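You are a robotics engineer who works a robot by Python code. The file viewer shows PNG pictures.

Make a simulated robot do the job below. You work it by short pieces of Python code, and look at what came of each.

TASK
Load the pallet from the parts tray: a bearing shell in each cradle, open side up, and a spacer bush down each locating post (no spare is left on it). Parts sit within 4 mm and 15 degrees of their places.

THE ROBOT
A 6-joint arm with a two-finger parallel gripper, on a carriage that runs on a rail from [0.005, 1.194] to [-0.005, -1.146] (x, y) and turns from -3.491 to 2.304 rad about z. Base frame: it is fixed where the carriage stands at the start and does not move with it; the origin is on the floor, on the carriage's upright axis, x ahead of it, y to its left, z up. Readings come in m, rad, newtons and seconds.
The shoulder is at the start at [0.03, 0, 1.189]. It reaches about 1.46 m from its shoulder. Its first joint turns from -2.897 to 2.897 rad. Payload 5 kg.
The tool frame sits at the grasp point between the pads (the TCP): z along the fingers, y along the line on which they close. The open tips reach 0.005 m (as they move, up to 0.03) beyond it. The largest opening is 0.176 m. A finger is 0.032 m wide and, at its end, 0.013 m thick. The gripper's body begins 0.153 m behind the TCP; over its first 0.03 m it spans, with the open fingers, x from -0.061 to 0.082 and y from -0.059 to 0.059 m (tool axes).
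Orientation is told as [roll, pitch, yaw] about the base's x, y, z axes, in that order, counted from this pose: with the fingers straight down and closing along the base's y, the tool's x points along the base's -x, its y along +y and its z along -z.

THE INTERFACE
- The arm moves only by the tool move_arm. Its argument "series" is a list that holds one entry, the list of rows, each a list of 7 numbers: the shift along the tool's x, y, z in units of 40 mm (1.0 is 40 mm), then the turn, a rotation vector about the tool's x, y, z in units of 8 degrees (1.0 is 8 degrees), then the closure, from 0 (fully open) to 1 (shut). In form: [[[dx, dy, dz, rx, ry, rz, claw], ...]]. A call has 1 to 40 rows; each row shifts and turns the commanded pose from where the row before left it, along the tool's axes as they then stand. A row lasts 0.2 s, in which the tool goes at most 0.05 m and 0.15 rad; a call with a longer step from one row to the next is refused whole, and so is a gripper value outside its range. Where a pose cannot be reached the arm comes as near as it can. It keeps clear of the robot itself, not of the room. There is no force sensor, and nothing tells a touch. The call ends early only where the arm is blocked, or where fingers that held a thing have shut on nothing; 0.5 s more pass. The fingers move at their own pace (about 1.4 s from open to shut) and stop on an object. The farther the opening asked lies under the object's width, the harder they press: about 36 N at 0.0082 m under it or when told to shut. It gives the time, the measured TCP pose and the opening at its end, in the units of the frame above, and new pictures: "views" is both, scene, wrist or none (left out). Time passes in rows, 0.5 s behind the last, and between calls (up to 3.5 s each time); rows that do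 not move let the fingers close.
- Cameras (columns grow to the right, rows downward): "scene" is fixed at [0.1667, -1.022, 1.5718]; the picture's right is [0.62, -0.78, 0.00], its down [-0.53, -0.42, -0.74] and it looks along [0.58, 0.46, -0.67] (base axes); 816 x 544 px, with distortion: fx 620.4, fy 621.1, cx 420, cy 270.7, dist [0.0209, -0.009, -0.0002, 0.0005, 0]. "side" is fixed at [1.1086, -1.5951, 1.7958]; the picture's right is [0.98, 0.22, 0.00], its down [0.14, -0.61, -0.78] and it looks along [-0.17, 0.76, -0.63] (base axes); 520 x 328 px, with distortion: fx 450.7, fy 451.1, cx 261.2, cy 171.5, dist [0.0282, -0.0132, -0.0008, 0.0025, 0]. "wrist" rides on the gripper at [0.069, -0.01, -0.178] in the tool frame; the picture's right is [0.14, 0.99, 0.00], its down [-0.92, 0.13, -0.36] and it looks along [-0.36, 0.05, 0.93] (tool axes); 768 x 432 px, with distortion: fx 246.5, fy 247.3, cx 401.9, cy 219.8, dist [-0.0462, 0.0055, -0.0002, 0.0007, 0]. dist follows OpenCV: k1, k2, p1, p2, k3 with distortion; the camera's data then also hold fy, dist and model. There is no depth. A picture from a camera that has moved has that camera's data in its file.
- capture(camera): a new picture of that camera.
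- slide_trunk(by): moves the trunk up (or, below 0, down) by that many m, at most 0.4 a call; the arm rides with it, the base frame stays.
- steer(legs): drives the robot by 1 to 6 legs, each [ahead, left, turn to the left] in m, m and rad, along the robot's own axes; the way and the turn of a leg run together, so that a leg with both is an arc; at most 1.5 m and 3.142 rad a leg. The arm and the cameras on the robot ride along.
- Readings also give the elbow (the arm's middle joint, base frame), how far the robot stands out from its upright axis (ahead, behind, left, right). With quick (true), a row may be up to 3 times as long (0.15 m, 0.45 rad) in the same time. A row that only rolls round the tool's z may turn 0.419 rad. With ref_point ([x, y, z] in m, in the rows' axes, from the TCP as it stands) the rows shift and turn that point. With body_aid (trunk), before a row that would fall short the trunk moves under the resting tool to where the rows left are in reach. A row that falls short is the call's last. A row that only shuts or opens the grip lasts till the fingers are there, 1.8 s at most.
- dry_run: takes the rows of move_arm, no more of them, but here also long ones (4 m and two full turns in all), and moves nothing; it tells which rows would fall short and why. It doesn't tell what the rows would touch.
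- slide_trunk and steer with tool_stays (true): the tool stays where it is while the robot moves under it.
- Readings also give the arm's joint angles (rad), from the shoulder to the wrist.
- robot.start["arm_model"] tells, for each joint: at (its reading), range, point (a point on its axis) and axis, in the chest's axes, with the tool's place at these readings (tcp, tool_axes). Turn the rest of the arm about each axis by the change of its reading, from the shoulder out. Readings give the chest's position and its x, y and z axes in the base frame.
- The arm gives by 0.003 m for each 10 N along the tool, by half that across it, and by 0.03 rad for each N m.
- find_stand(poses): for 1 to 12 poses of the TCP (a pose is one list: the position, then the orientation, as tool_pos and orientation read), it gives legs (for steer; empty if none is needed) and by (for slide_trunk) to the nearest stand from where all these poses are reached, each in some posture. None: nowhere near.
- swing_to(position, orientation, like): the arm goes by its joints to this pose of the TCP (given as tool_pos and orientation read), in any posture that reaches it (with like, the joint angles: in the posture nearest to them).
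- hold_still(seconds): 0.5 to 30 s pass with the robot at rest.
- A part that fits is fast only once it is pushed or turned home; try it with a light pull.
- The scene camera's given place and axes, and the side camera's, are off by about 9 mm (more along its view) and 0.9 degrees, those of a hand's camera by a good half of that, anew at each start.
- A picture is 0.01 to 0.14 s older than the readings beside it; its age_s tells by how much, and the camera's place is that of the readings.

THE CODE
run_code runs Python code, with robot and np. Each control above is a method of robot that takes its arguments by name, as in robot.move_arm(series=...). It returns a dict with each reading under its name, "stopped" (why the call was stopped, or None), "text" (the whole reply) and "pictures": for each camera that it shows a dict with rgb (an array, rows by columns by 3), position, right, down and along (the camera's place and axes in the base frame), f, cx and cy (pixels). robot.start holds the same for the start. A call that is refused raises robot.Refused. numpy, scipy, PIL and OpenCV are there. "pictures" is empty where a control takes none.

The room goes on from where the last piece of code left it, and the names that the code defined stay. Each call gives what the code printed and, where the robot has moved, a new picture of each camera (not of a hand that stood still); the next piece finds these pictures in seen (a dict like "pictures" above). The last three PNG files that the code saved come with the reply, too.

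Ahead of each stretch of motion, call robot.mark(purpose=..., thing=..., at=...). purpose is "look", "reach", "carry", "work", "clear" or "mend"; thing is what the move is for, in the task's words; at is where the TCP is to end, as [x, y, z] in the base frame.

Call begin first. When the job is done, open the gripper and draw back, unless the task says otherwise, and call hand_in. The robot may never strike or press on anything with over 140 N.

Request:
begin()

```text
The code runs in /workdir/runs/start0.
clock: 0.0
tool_pos: [0.278, -0.5569, 1.1171]
orientation: [-0.001, 0.001, 0.0]
finger_gap: 0.176
joint angles: [1.152, 0.361, 0.0, 2.077, 0.0, 0.702, -1.152]
elbow: [0.1428, -0.2485, 1.7802]
trunk travel left (down, up): [-0.156, 0.194]
robot x, y, heading: [-0.0006, 0.0014, -0.002]
stands out: [0.343, 0.247, 1.425, 1.376]
chest position: [0.0012, -0.0003, 1.1893]
chest axes: [[1.0, 0.0, 0.0], [0.0, 1.0, 0.0], [0.0, 0.0, 1.0]]
at 0 s; pictures: scene, wrist, side
```

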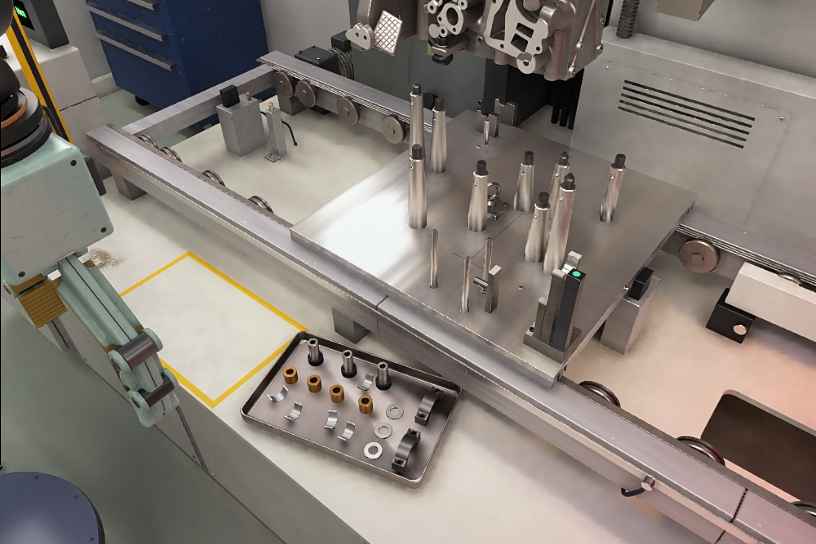

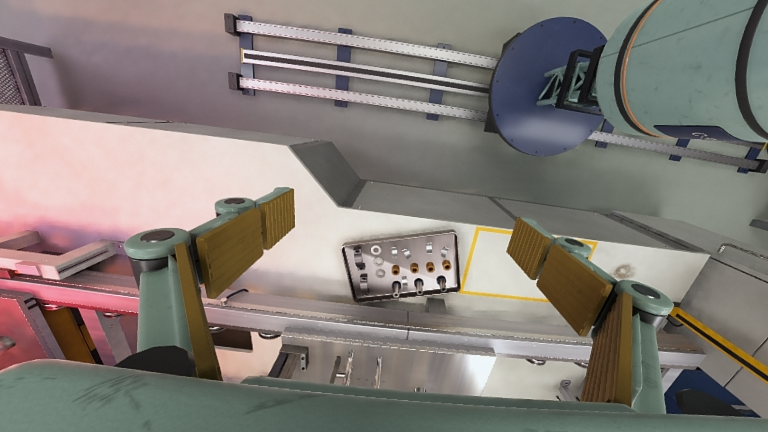

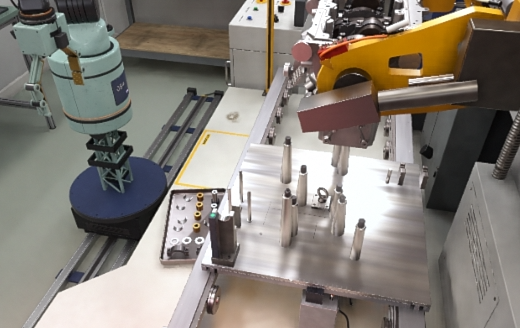

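```python
import cv2, json
from PIL import Image
s=robot.start
for k,v in s.items():
    if k!='pictures': print(k,v)
for k,p in s['pictures'].items():
    print(k,{a:b for a,b in p.items() if a!='rgb'})
def crop(img,box,z,name):
    x0,y0,x1,y1=box
    im=cv2.resize(img[y0:y1,x0:x1],None,fx=z,fy=z,interpolation=cv2.INTER_CUBIC)
    Image.fromarray(im).save(name)
P0=s['pictures']
crop(P0['scene']['rgb'],(230,310,480,500),5,'a.png')
crop(P0['scene']['rgb'],(390,70,650,370),4,'b.png')
crop(P0['side']['rgb'],(150,120,440,300),4,'c.png')
```

```text
stopped None
text clock: 0.0
tool_pos: [0.278, -0.5569, 1.1171]
orientation: [-0.001, 0.001, 0.0]
finger_gap: 0.176
joint angles: [1.152, 0.361, 0.0, 2.077, 0.0, 0.702, -1.152]
elbow: [0.1428, -0.2485, 1.7802]
trunk travel left (down, up): [-0.156, 0.194]
robot x, y, heading: [-0.0006, 0.0014, -0.002]
stands out: [0.343, 0.247, 1.425, 1.376]
chest position: [0.0012, -0.0003, 1.1893]
chest axes: [[1.0, 0.0, 0.0], [0.0, 1.0, 0.0], [0.0, 0.0, 1.0]]
clock 0.0
tool_pos [0.278, -0.5569, 1.1171]
orientation [-0.001, 0.001, 0.0]
finger_gap 0.176
joint angles [1.152, 0.361, 0.0, 2.077, 0.0, 0.702, -1.152]
elbow [0.1428, -0.2485, 1.7802]
trunk travel left (down, up) [-0.156, 0.194]
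robot x, y, heading [-0.0006, 0.0014, -0.002]
stands out [0.343, 0.247, 1.425, 1.376]
chest position [0.0012, -0.0003, 1.1893]
chest axes [[1.0, 0.0, 0.0], [0.0, 1.0, 0.0], [0.0, 0.0, 1.0]]
arm_model {'at': [1.15174, 0.36216, 0.0, 2.07712, 0.0, 0.70232, -1.15174], 'range': [[-2.86234, 2.86234], [-1.46608, 2.05949], [0.0, 0.0], [0.03491, 2.56563], [-2.86234, 2.86234], [-2.00713, 2.00713], [-3.00197, 3.00197]], 'point': [[0.03, 0.0, -0.178], [0.03, 0.0, 0.0], [0.0581, -0.0631, 0.1822], [0.1408, -0.2487, 0.5915], [0.1943, -0.3689, 0.5057], [0.2784, -0.5576, 0.2615], [0.2784, -0.5576, 0.1915]], 'axis': [[0.0, 0.0, -1.0], [0.9135, 0.4069, 0.0], [0.0, 0.0, 0.0], [0.9135, 0.4069, 0.0], [0.2628, -0.5901, -0.7634], [0.9135, 0.4069, 0.0], [0.0, 0.0, -1.0]], 'slides': [False, False, False, False, False, False, False], 'tcp': [0.2784, -0.5576, -0.0715], 'tool_axes': [[-1.0, -0.0001, 0.0], [-0.0001, 1.0, 0.0], [0.0, 0.0, -1.0]]}
scene {'position': array([ 0.1667, -1.022 ,  1.5718]), 'right': array([ 0.6246, -0.781 ,  0.    ]), 'down': array([-0.5255, -0.4203, -0.7397]), 'along': array([ 0.5777,  0.462 , -0.6729]), 'f': 620.4, 'cx': 420.0, 'cy': 270.7, 'fy': 621.1, 'dist': array([ 0.0209, -0.009 , -0.0002,  0.0005,  0.    ]), 'model': 'radial', 'age_s': 0.104}
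wrist {'position': array([ 0.2088, -0.5659,  1.2958]), 'right': array([-0.1382,  0.9904, -0.0011]), 'down': array([0.9224, 0.1291, 0.364 ]), 'along': array([ 0.3607,  0.0492, -0.9314]), 'f': 246.5, 'cx': 401.9, 'cy': 219.8, 'fy': 247.3, 'dist': array([-0.0462,  0.0055, -0.0002,  0.0007,  0.    ]), 'model': 'radial', 'age_s': 0.103}
side {'position': array([ 1.1086, -1.5951,  1.7958]), 'right': array([0.9765, 0.2157, 0.    ]), 'down': array([ 0.1355, -0.6134, -0.7781]), 'along': array([-0.1678,  0.7597, -0.6282]), 'f': 450.7, 'cx': 261.2, 'cy': 171.5, 'fy': 451.1, 'dist': array([ 0.0282, -0.0132, -0.0008,  0.0025,  0.    ]), 'model': 'radial', 'age_s': 0.125}
at 0 s; pictures: a.png, b.png, c.png
```

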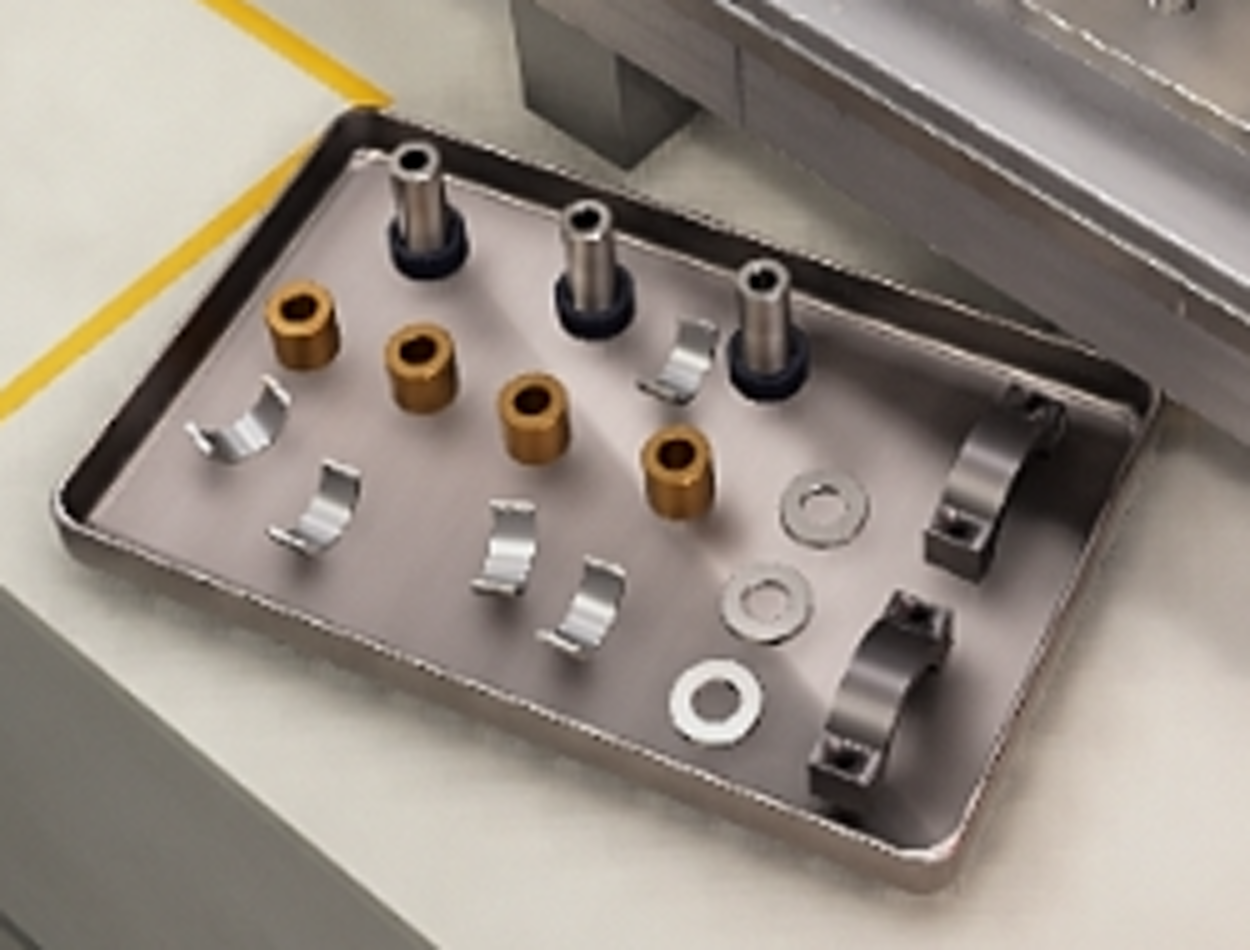

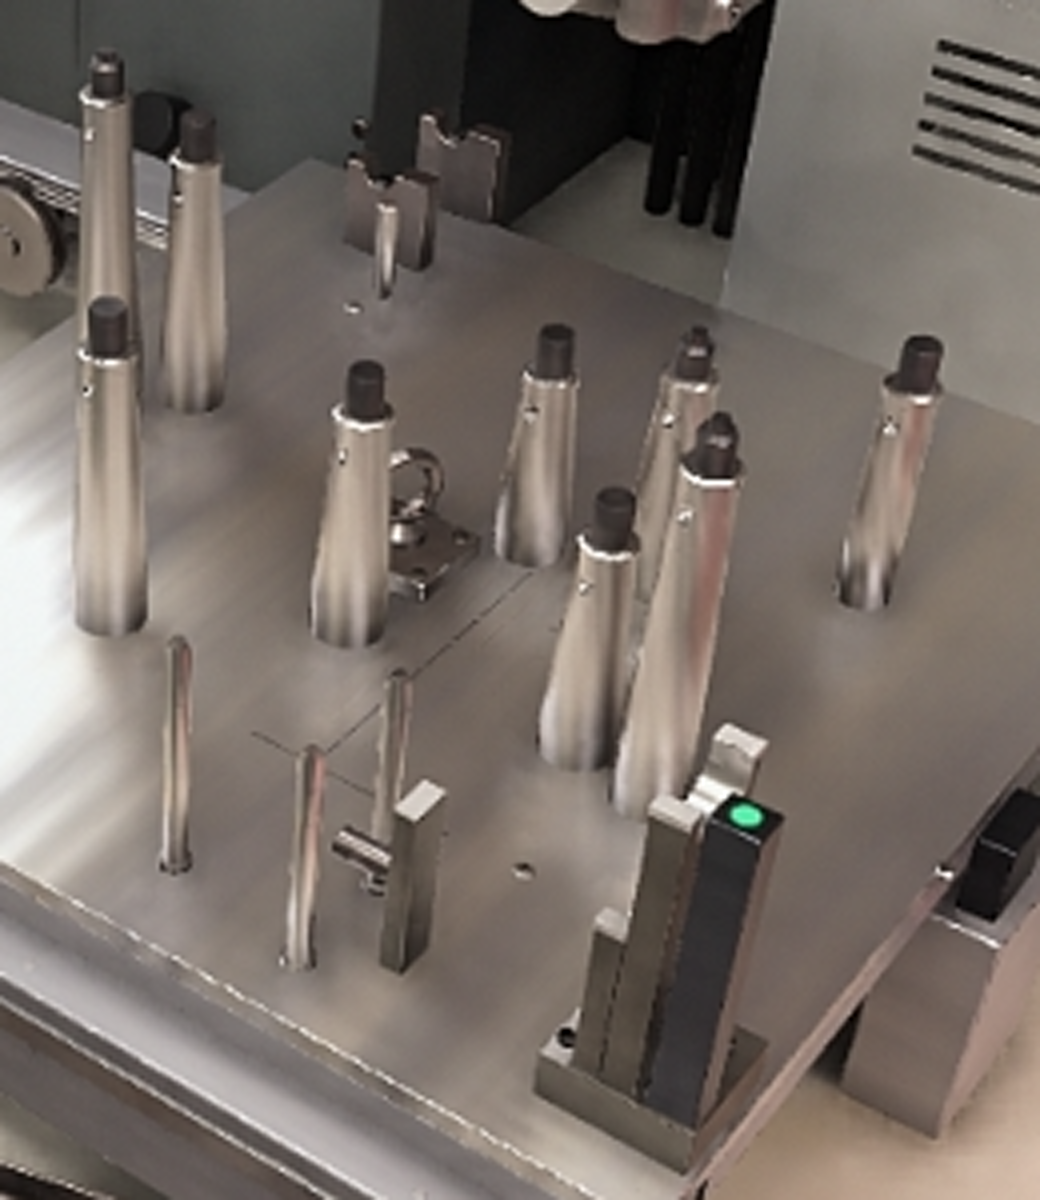

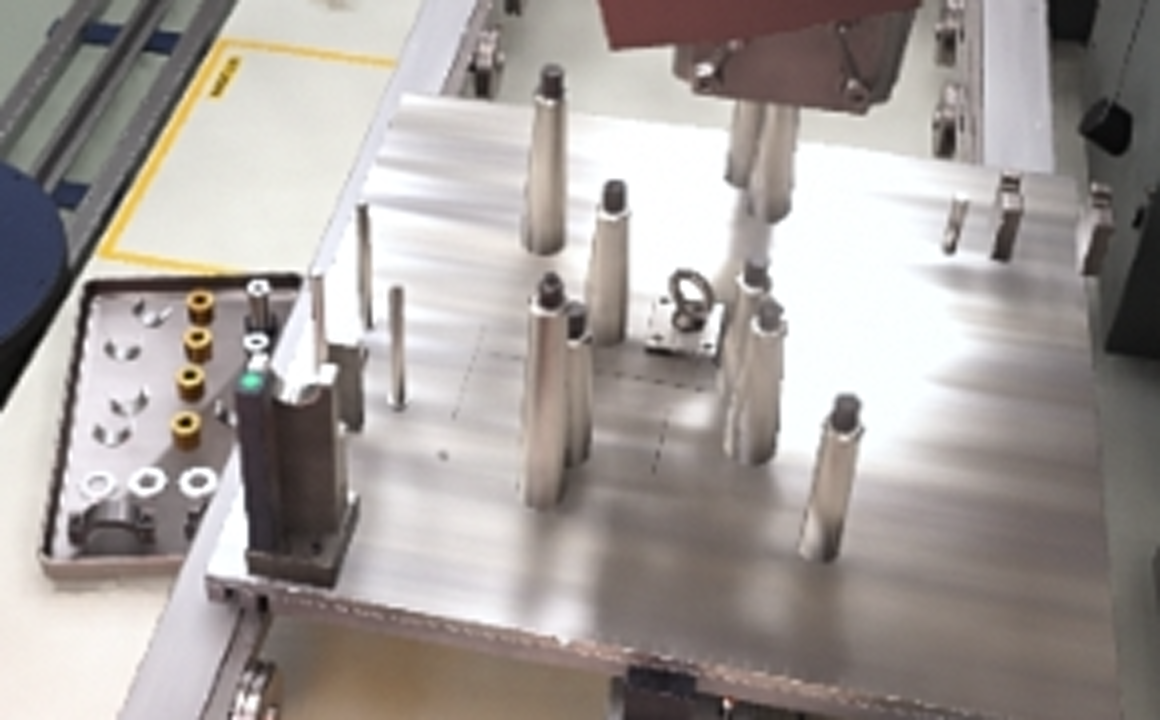

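```python
crop(P0['scene']['rgb'],(460,85,540,155),12,'a.png')
crop(P0['scene']['rgb'],(515,235,605,370),8,'b.png')
crop(P0['side']['rgb'],(375,150,440,200),14,'c.png')
```

```text
at 0 s; pictures: a.png, b.png, c.png
```

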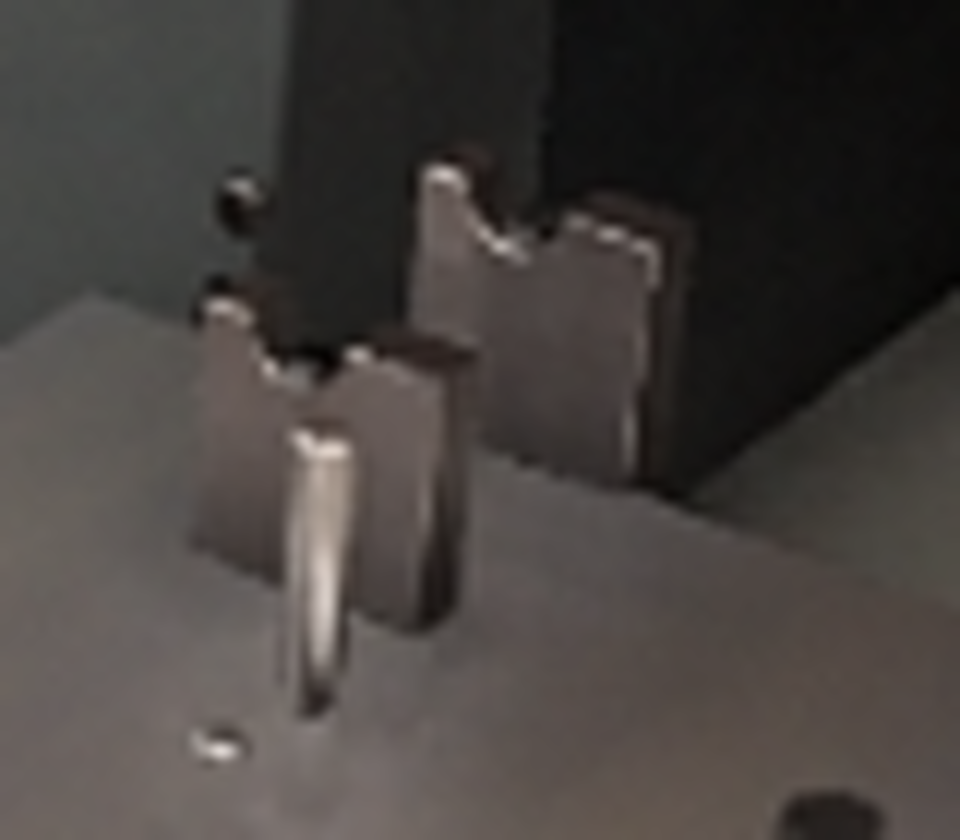

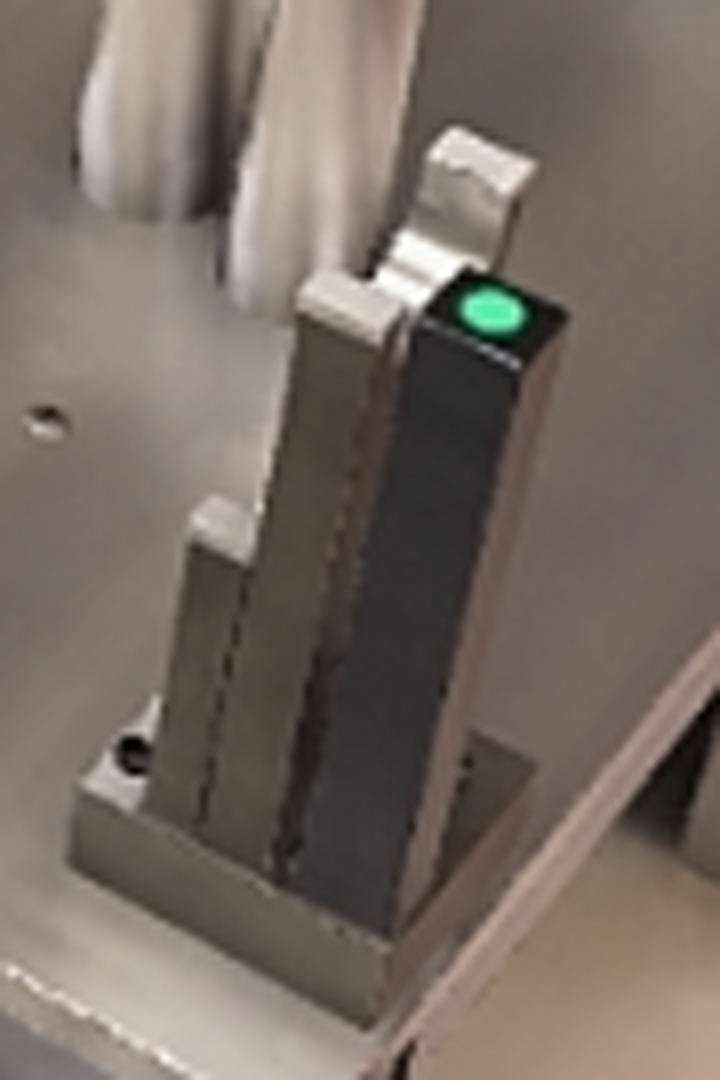

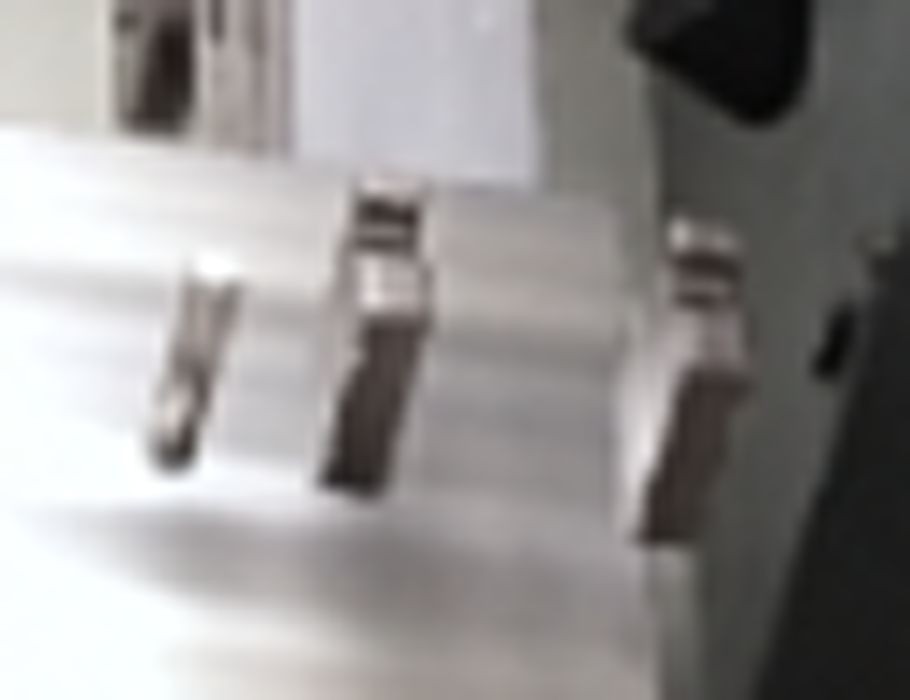

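```python
def KD(p): return np.array([[p['f'],0,p['cx']],[0,p['fy'],p['cy']],[0,0,1.]]), np.array(p['dist'],float)
def Rc(p):
    R=np.array([p['right'],p['down'],p['along']],float).T
    u,_,vt=np.linalg.svd(R); return u@vt
def ray(p,uv):
    K,D=KD(p)
    n=cv2.undistortPointsIter(np.array([[uv]],float),K,D,None,None,(3,50,1e-9))[0,0]
    d=Rc(p)@np.array([n[0],n[1],1.]); return np.array(p['position'],float),d/np.linalg.norm(d)
def proj(p,X):
    K,D=KD(p); X=np.atleast_2d(X).astype(float)
    c=(X-np.array(p['position']))@Rc(p)
    return cv2.projectPoints(c,np.zeros(3),np.zeros(3),K,D)[0].reshape(-1,2)
def tri(obs):
    A=np.zeros((3,3));b=np.zeros(3)
    for p,uv in obs:
        o,d=ray(p,uv);M=np.eye(3)-np.outer(d,d);A+=M;b+=M@o
    X=np.linalg.solve(A,b)
    return X,[np.round(proj(p,X)[0]-np.array(uv),1) for p,uv in obs]
def onz(p,uv,z):
    o,d=ray(p,uv);return o+d*(z-o[2])/d[2]
np.set_printoptions(precision=4,suppress=True)
def un(box,z,x,y): return (box[0]+(x+.5)/z-.5, box[1]+(y+.5)/z-.5)
S,D_,W=P0['scene'],P0['side'],P0['wrist']
bs=(390,70);bd=(150,120);bt=(230,310)
pts={'post1top':(un(bs,4,178,642),un(bd,4,362,205)),
'post1bot':(un(bs,4,176,862),un(bd,4,366,325)),
'post2top':(un(bs,4,311,752),un(bd,4,317,276)),
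'post3top':(un(bs,4,398,677),un(bd,4,396,288)),
'post3bot':(un(bs,4,377,882),un(bd,4,397,404)),
'green':(un(bs,4,746,816),un(bd,4,251,381)),
'hole':(un(bs,4,523,870),un(bd,4,443,455)),
'b1':(un(bt,5,298,305),un(bd,4,200,299)),
'b2':(un(bt,5,418,348),un(bd,4,197,337)),
'b3':(un(bt,5,532,398),un(bd,4,189,376)),
'b4':(un(bt,5,675,452),un(bd,4,185,422)),
'pin':(un(bs,4,922,346),un(bd,4,847,402)),
'pin2':(un(bs,4,108,306),un(bd,4,552,72)),
'pin3':(un(bs,4,366,371),un(bd,4,614,186)),
'pin4':(un(bs,4,719,418),un(bd,4,550,277)),
'pin5':(un(bs,4,616,497),un(bd,4,574,310)),
'cr_far':(un(bs,4,740,740),un(bd,4,328,374)),
}
for k,(a,b) in pts.items(): print(k,*tri([(S,a),(D_,b)]))
crop(W['rgb'],(260,215,480,390),5,'a.png')
crop(D_['rgb'],(195,165,265,275),10,'b.png')
crop(S['rgb'],(415,215,515,325),9,'c.png')
```

```text
post1top [ 0.811  -0.5401  0.9229] [array([1.5, 3.8]), array([ 0.8, -2. ])]
post1bot [ 0.8112 -0.5413  0.7974] [array([1.5, 3.4]), array([ 0.8, -1.9])]
post2top [ 0.7968 -0.6187  0.9144] [array([1.7, 4.1]), array([ 0.9, -2.2])]
post3top [ 0.8576 -0.6194  0.9146] [array([1.6, 3.9]), array([ 0.9, -2.2])]
post3bot [ 0.8573 -0.6199  0.7955] [array([1.9, 4.3]), array([ 1.1, -2.4])]
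green [ 0.8052 -0.7963  0.976 ] [array([2. , 4.4]), array([ 1.2, -2.3])]
hole [ 0.9044 -0.6665  0.7962] [array([1.8, 4. ]), array([ 1.1, -2.4])]
b1 [ 0.5939 -0.3638  0.6286] [array([1.3, 3.2]), array([ 0.7, -1.5])]
b2 [ 0.6082 -0.4145  0.6278] [array([1.4, 3.5]), array([ 0.8, -1.7])]
b3 [ 0.618  -0.4652  0.6276] [array([1.6, 4. ]), array([ 1. , -1.9])]
b4 [ 0.6336 -0.5225  0.6272] [array([1.6, 3.9]), array([ 1. , -1.9])]
pin [ 1.1868 -0.6909  0.939 ] [array([1.6, 4.1]), array([ 1.1, -2.9])]
pin2 [ 0.9342 -0.4032  0.9735] [array([1.2, 3.3]), array([ 0.5, -1.9])]
pin3 [ 1.001  -0.5021  0.9447] [array([1.3, 3.4]), array([ 0.7, -2.1])]
pin4 [ 0.9812 -0.6842  1.004 ] [array([1.6, 4. ]), array([ 0.9, -2.4])]
pin5 [ 0.9935 -0.6398  0.9381] [array([1.7, 4.1]), array([ 1. , -2.5])]
cr_far [ 0.8497 -0.7714  0.968 ] [array([1.9, 4.1]), array([ 1.1, -2.3])]
at 0 s; pictures: a.png, b.png, c.png
```

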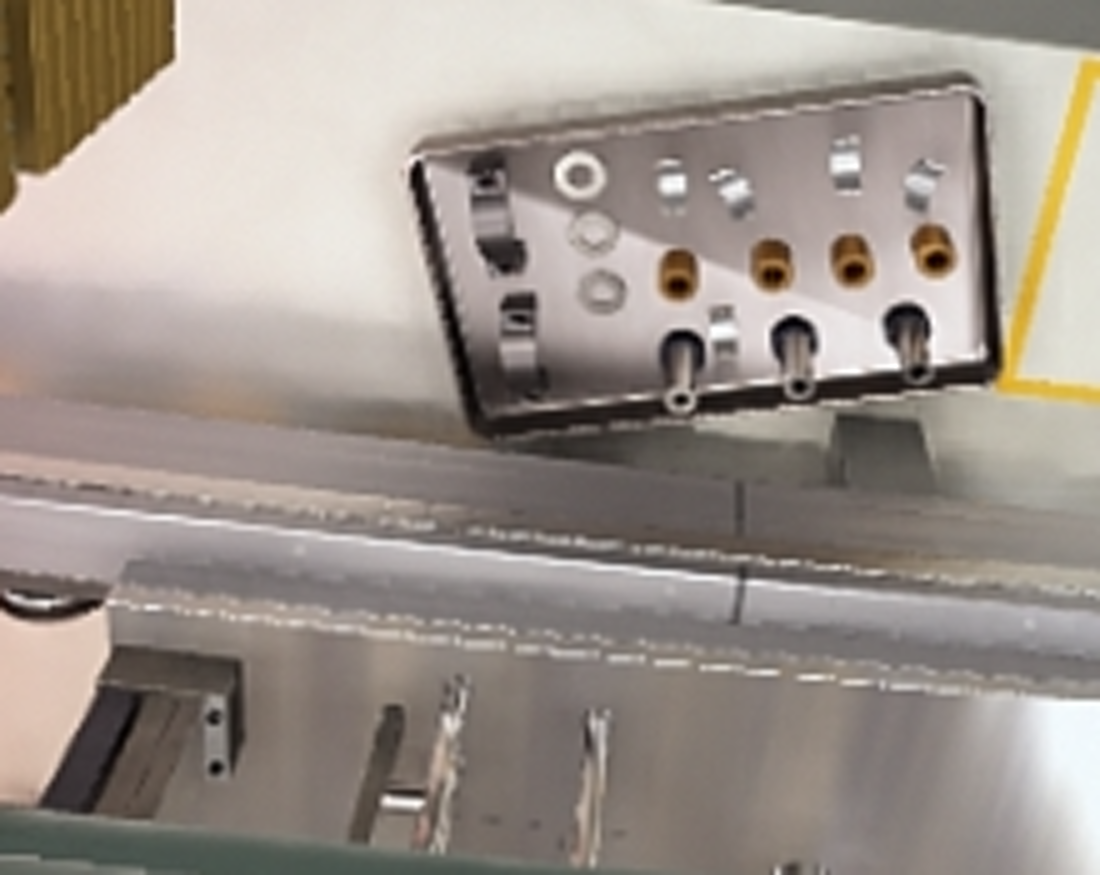

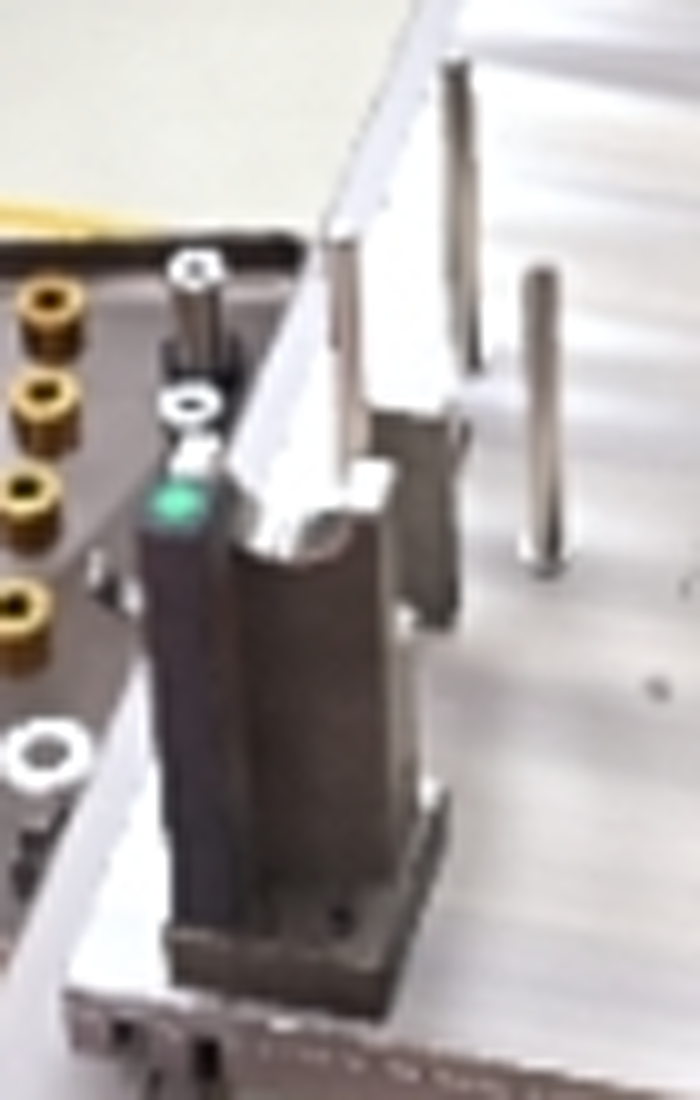

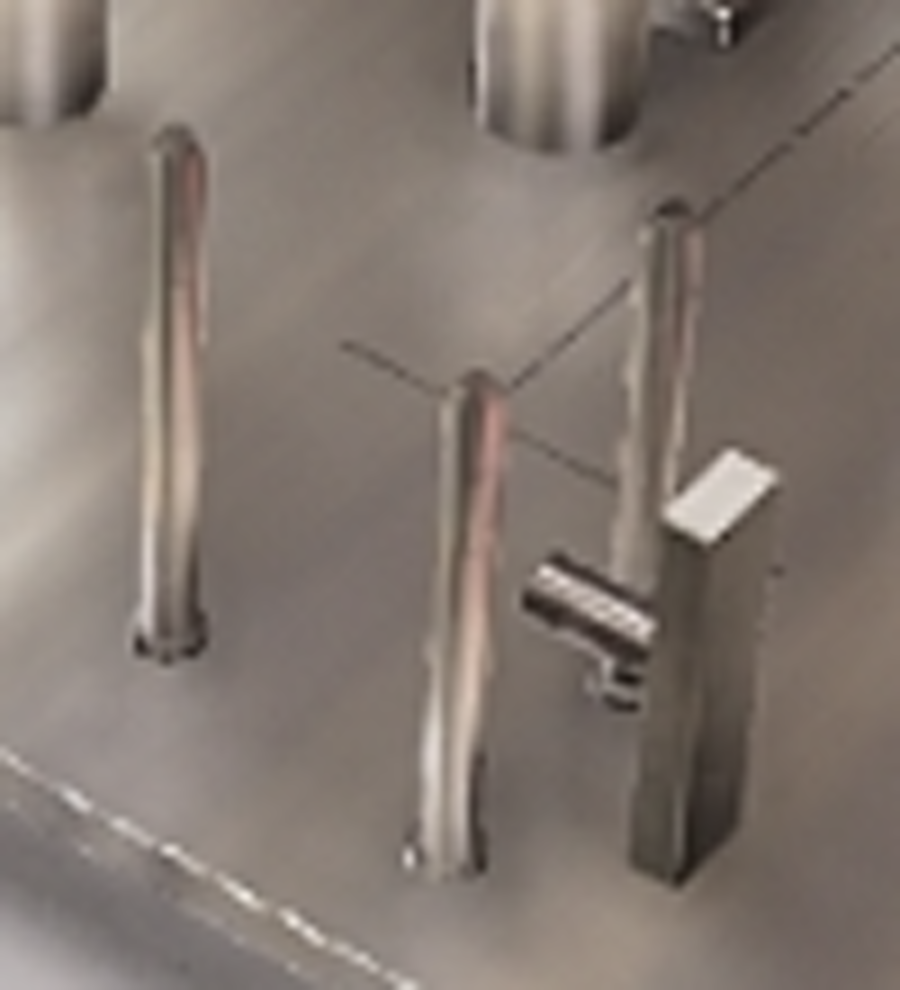

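```python
b=(515,235)
for n,pp,z in [('near',[(298,305),(325,268),(402,305),(382,343)],0.972),('far',[(428,160),(455,126),(538,162),(510,198)],0.972),('sensor',[(415,322),(468,268),(570,315),(520,365)],0.98),
   ('base_bot',[(68,862),(372,1028)],0.80),('base_top',[(78,785),(388,945),(538,768),(143,812),(198,838),(275,878),(300,895),(392,935)],0.82),('low',[(190,535),(215,495),(245,562)],0.905)]:
    print(n,[onz(S,un(b,8,*q),z) for q in pp])
crop(S['rgb'],(295,330,405,420),10,'a.png')
crop(S['rgb'],(260,375,370,450),10,'b.png')
crop(W['rgb'],(335,225,465,305),9,'c.png')
```

```text
near [array([ 0.7961, -0.76  ,  0.972 ]), array([ 0.8078, -0.7589,  0.972 ]), array([ 0.8076, -0.7745,  0.972 ]), array([ 0.7966, -0.7766,  0.972 ])]
far [array([ 0.8458, -0.7588,  0.972 ]), array([ 0.8575, -0.7581,  0.972 ]), array([ 0.8579, -0.7749,  0.972 ]), array([ 0.8457, -0.7757,  0.972 ])]
sensor [array([ 0.7966, -0.7818,  0.98  ]), array([ 0.815 , -0.7822,  0.98  ]), array([ 0.8152, -0.8021,  0.98  ]), array([ 0.7981, -0.8014,  0.98  ])]
base_bot [array([ 0.7987, -0.7329,  0.8   ]), array([ 0.7992, -0.8028,  0.8   ])]
base_top [array([ 0.8012, -0.7311,  0.82  ]), array([ 0.8032, -0.8006,  0.82  ]), array([ 0.8636, -0.8015,  0.82  ]), array([ 0.8032, -0.7451,  0.82  ]), array([ 0.804 , -0.7573,  0.82  ]), array([ 0.8044, -0.7747,  0.82  ]), array([ 0.8037, -0.7808,  0.82  ]), array([ 0.8059, -0.8   ,  0.82  ])]
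low [array([ 0.797 , -0.7471,  0.905 ]), array([ 0.8094, -0.7453,  0.905 ]), array([ 0.7973, -0.7589,  0.905 ])]
at 0 s; pictures: a.png, b.png, c.png
```

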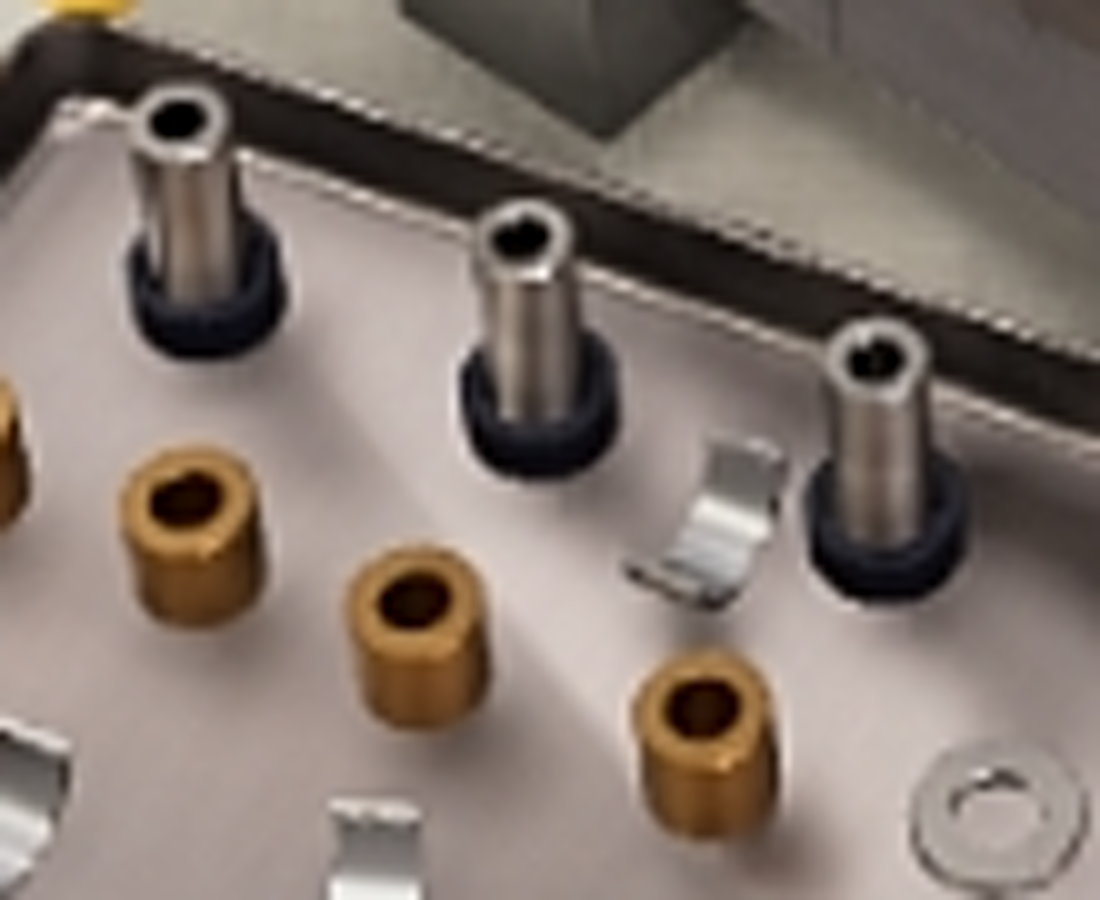

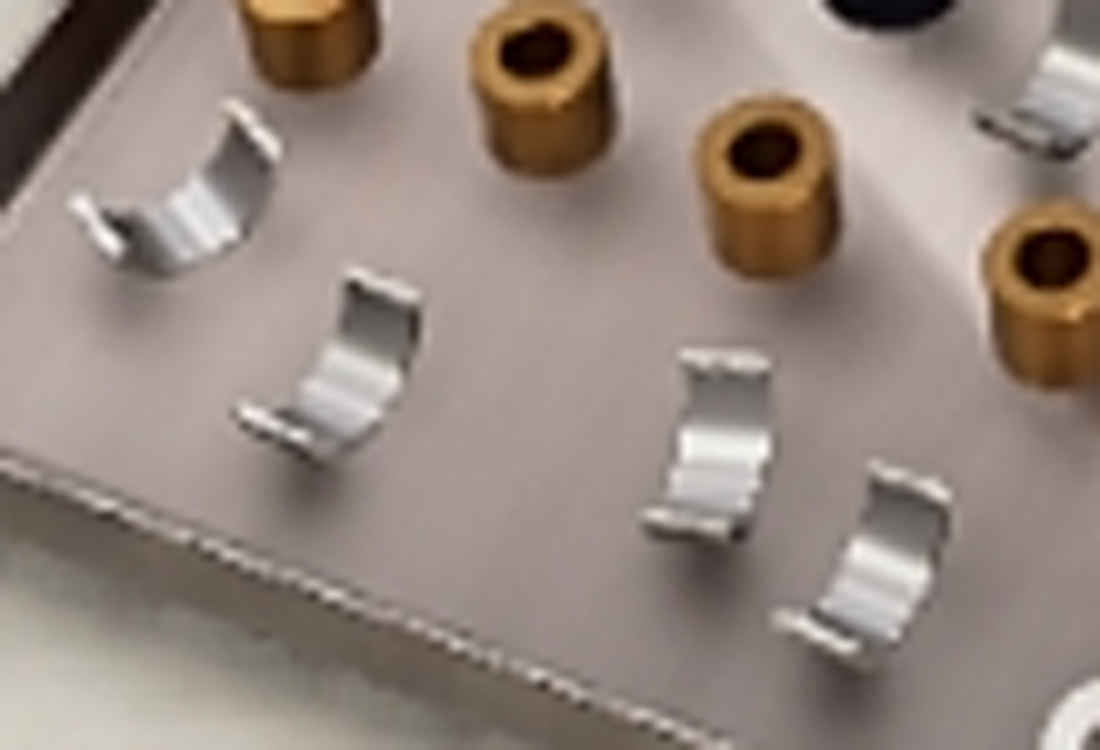

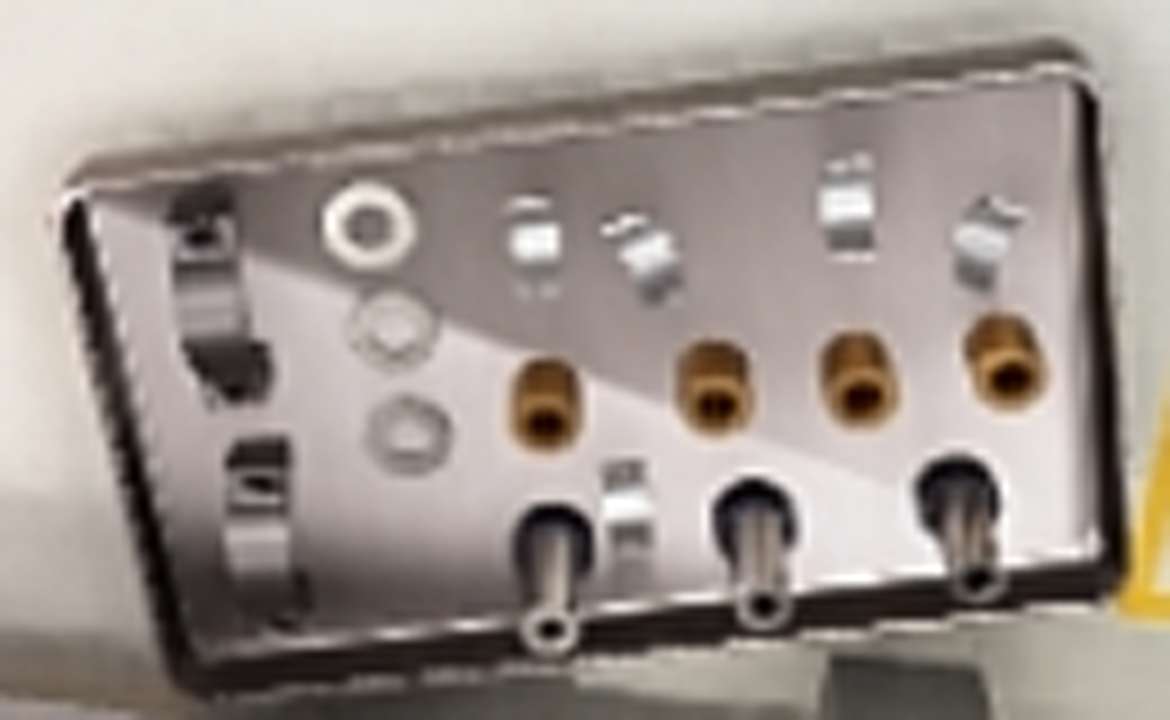

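```python
a=(460,85);c=(375,150)
X1,_=tri([(S,un(a,12,450,365)),(D_,un(c,14,395,312))]);print(X1,_)
X2,_=tri([(S,un(a,12,672,232)),(D_,un(c,14,715,370))]);print(X2,_)
print(tri([(S,un(a,12,435,622)),(D_,un(c,14,352,492))]))
for q in [(200,305),(250,318),(350,355),(430,380)]: print(onz(S,un(a,12,*q),X1[2]))
for q in [(420,172),(468,185),(570,222),(655,248)]: print(onz(S,un(a,12,*q),X2[2]))
for X in (X1,X2):
    try: print(robot.find_stand(poses=[[float(X[0]),float(X[1]+0.03),float(X[2]+0.03),0,0,0]]))
    except Exception as e: print(e)
print(robot.find_stand(poses=[[0.827,-0.767,1.0,0,0,0],[0.827,-0.75,0.92,0,0,1.57],[0.827,-0.75,0.92,0,0,-1.57],[0.55,-0.45,0.63,0,0,0],[0.55,-0.45,0.63,0,0,-1.4]]))
im=S['rgb'][275:325,520:570].astype(float)
im=np.clip((im-90)*2.2,0,255).astype(np.uint8)
Image.fromarray(cv2.resize(im,None,fx=18,fy=18,interpolation=cv2.INTER_CUBIC)).save('a.png')
crop(W['rgb'],(262,335,322,385),16,'b.png')
crop(D_['rgb'],(205,200,250,245),20,'c.png')
```

```text
[ 1.3181 -0.3377  0.8501] [array([1.2, 3.5]), array([ 0.8, -2.5])]
[ 1.391  -0.3432  0.8502] [array([1.3, 3.7]), array([ 0.8, -2.7])]
(array([ 1.3185, -0.3393,  0.7943]), [array([1.2, 3.2]), array([ 0.7, -2.3])])
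[ 1.3199 -0.2731  0.8501]
[ 1.3217 -0.284   0.8501]
[ 1.3216 -0.3082  0.8501]
[ 1.323  -0.3263  0.8501]
[ 1.3948 -0.2762  0.8502]
[ 1.3961 -0.2871  0.8502]
[ 1.3957 -0.3122  0.8502]
[ 1.397  -0.3317  0.8502]
{'stopped': None, 'text': 'legs: None\nby: None', 'legs': None, 'by': None, 'pictures': {}}
{'stopped': None, 'text': 'legs: None\nby: None', 'legs': None, 'by': None, 'pictures': {}}
{'stopped': None, 'text': 'legs: [[-0.0017, -0.3792, 0.0]]\nby: 0.0', 'legs': [[-0.0017, -0.3792, 0.0]], 'by': 0.0, 'pictures': {}}
at 0 s; pictures: scene, wrist, side, a.png, b.png, c.png
```

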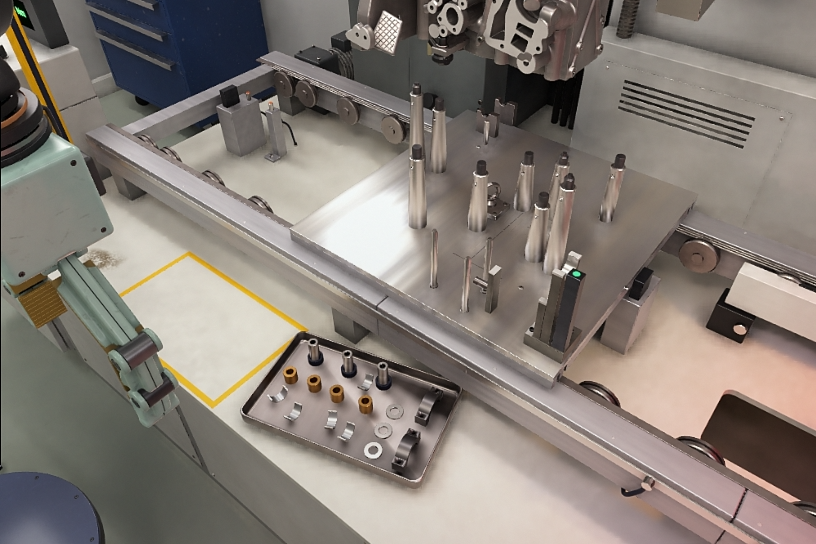

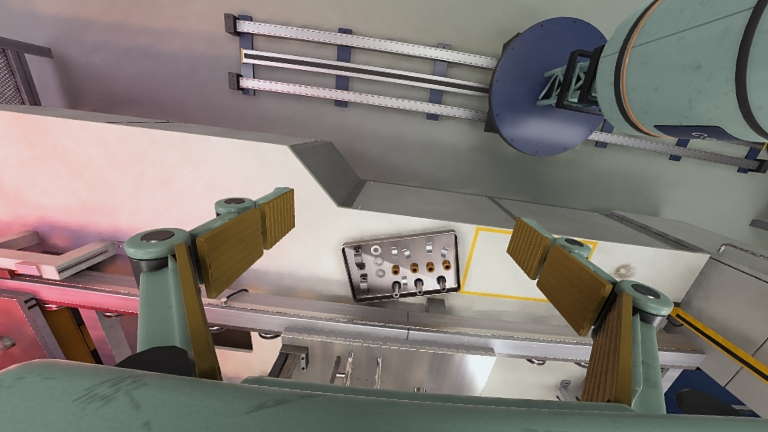

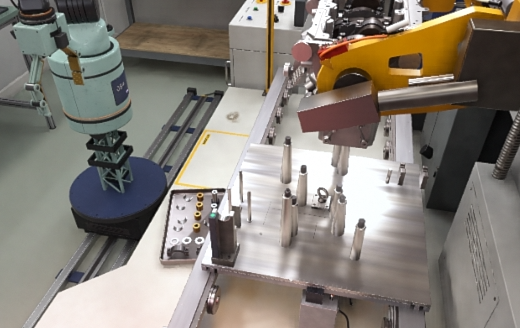

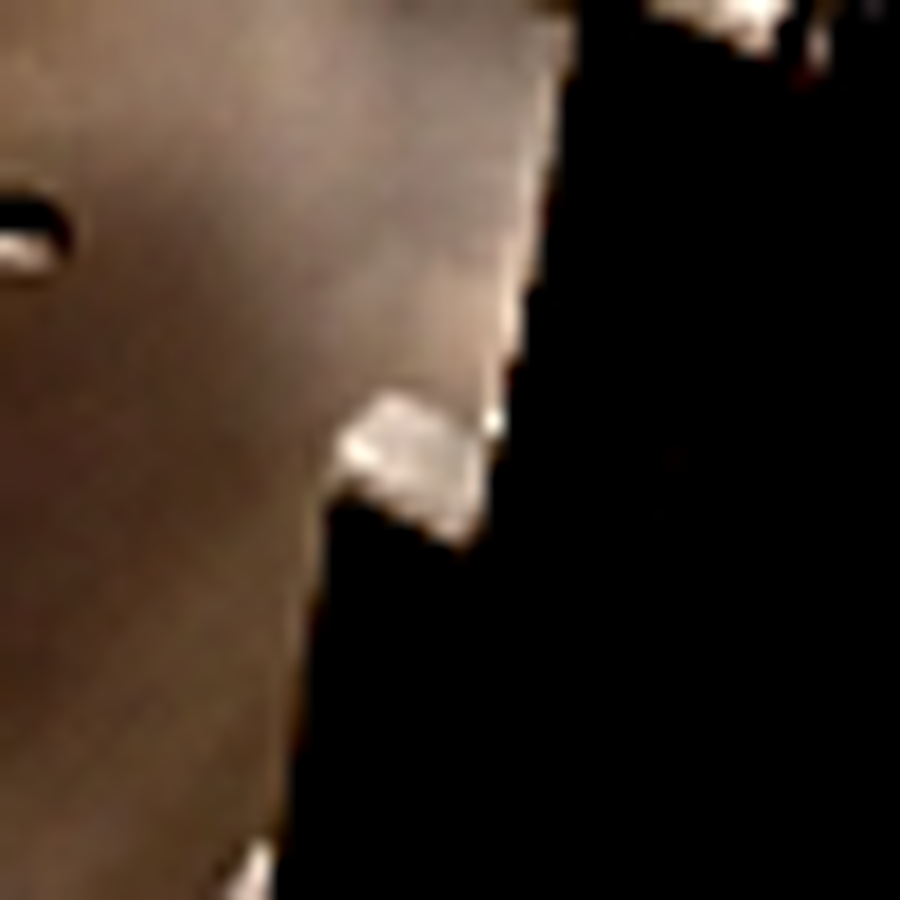

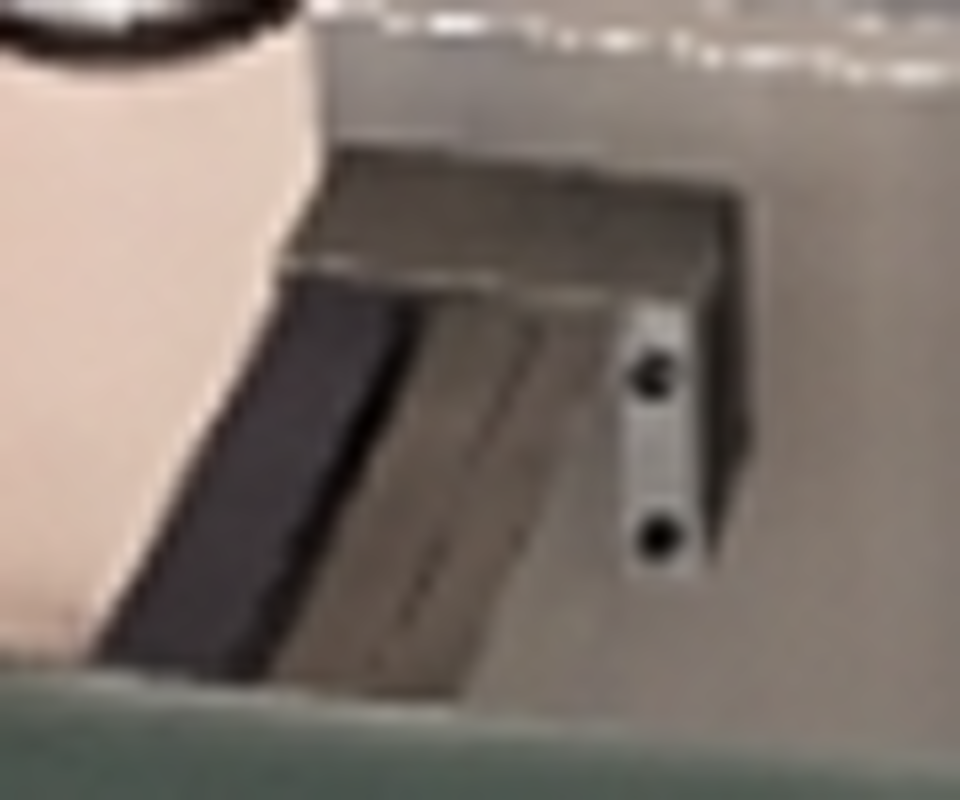

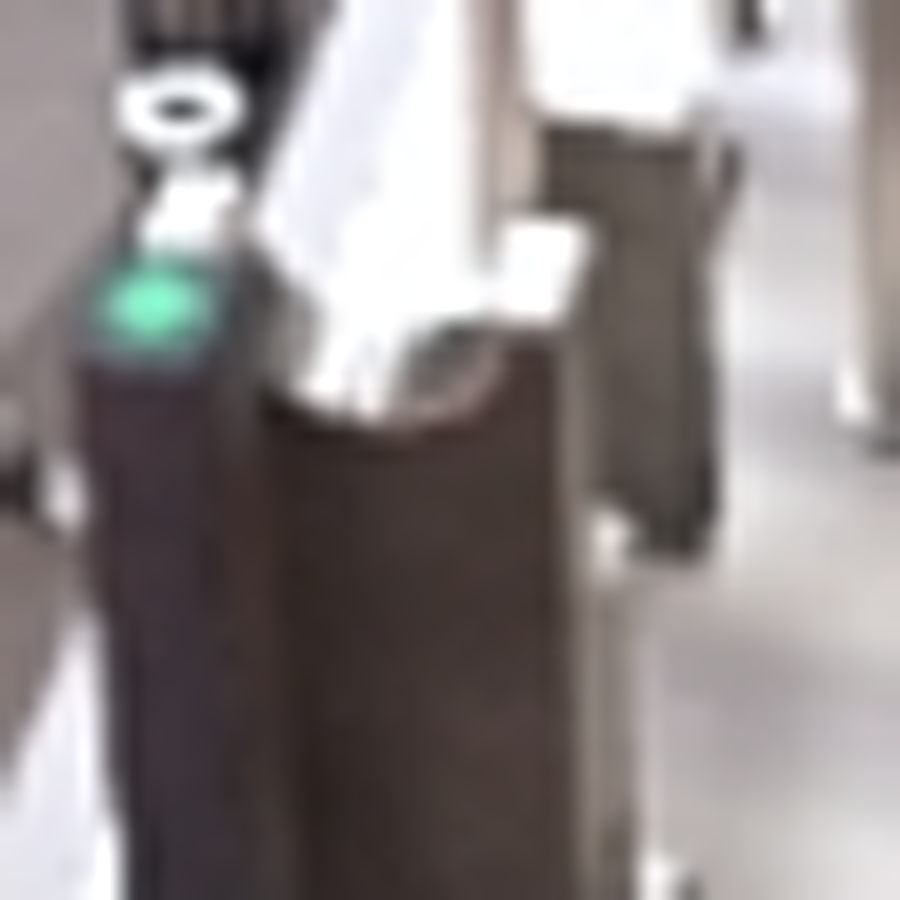

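```python
from scipy.spatial.transform import Rotation as Rot, Slerp
from scipy.optimize import least_squares
b=(260,375)
sh={1:[(72,200),(120,250),(232,102),(277,157)],2:[(237,408),(315,445),(348,275),(420,300)],3:[(645,518),(735,527),(682,358),(770,362)],4:[(775,618),(857,650),(872,466),(950,497)]}
for k,v in sh.items():
    q=np.array([onz(S,un(b,10,*u),0.622) for u in v]); a_=q[:2].mean(0);b_=q[2:].mean(0)
    print(k,q.mean(0),np.linalg.norm(a_-b_),np.degrees(np.arctan2(*(b_-a_)[[1,0]])),np.linalg.norm(q[0]-q[1]),np.linalg.norm(q[2]-q[3]))
w=(335,225)
for n,s_,w_ in [('b1',un(bt,5,298,305),(1010,376)),('b2',un(bt,5,418,348),(861,396)),('b3',un(bt,5,532,398),(716,404)),('b4',un(bt,5,675,452),(546,422)),('t1',un(bt,5,414,161),(979,578)),('t2',un(bt,5,585,218),(765,604)),('t3',un(bt,5,763,281),(551,628)),('wa',un(bt,5,716,702),(369,226))]:
    print(n,*tri([(S,s_),(W,un(w,9,*w_))]))
print([onz(S,un(bt,5,*q),0.625) for q in [(50,510),(355,105),(1170,385),(940,870)]])
crop(S['rgb'],(0,230,200,440),5,'a.png')
crop(W['rgb'],(110,170,310,390),5,'b.png')
crop(W['rgb'],(490,200,690,420),5,'c.png')
```

```text
1 [ 0.5517 -0.3719  0.622 ] 0.03379125718564105 -11.294892926943442 0.015700480595094143 0.016526465928980955
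2 [ 0.5424 -0.4242  0.622 ] 0.033631994005332955 12.042155619588447 0.017221380007378252 0.015104176716804652
3 [ 0.5724 -0.4907  0.622 ] 0.034474918918583376 34.01893178765214 0.016331446978513766 0.016142295524799972
4 [ 0.5723 -0.5295  0.622 ] 0.03421751516259851 14.401408174218476 0.01630226264400444 0.01589452679006018
b1 [ 0.583  -0.379   0.6613] [array([ 0.1, -0.2]), array([-0. , -0.1])]
b2 [ 0.5983 -0.4264  0.6591] [array([ 0.1, -0.4]), array([-0. , -0.3])]
b3 [ 0.6092 -0.4736  0.6572] [array([ 0.2, -0.4]), array([-0. , -0.3])]
b4 [ 0.6249 -0.5292  0.6558] [array([ 0.2, -0.5]), array([-0. , -0.3])]
t1 [ 0.6444 -0.3812  0.6886] [array([ 0.1, -0.2]), array([-0. , -0.2])]
t2 [ 0.6654 -0.4495  0.687 ] [array([ 0.1, -0.3]), array([-0. , -0.2])]
t3 [ 0.6859 -0.519   0.685 ] [array([ 0.1, -0.6]), array([-0.1, -0.4])]
wa [ 0.5703 -0.5971  0.6329] [array([ 0.5, -1.2]), array([-0.1, -0.7])]
[array([ 0.4793, -0.3533,  0.625 ]), array([ 0.6844, -0.2947,  0.625 ]), array([ 0.778 , -0.6381,  0.625 ]), array([ 0.5711, -0.6935,  0.625 ])]
at 0 s; pictures: a.png, b.png, c.png
```

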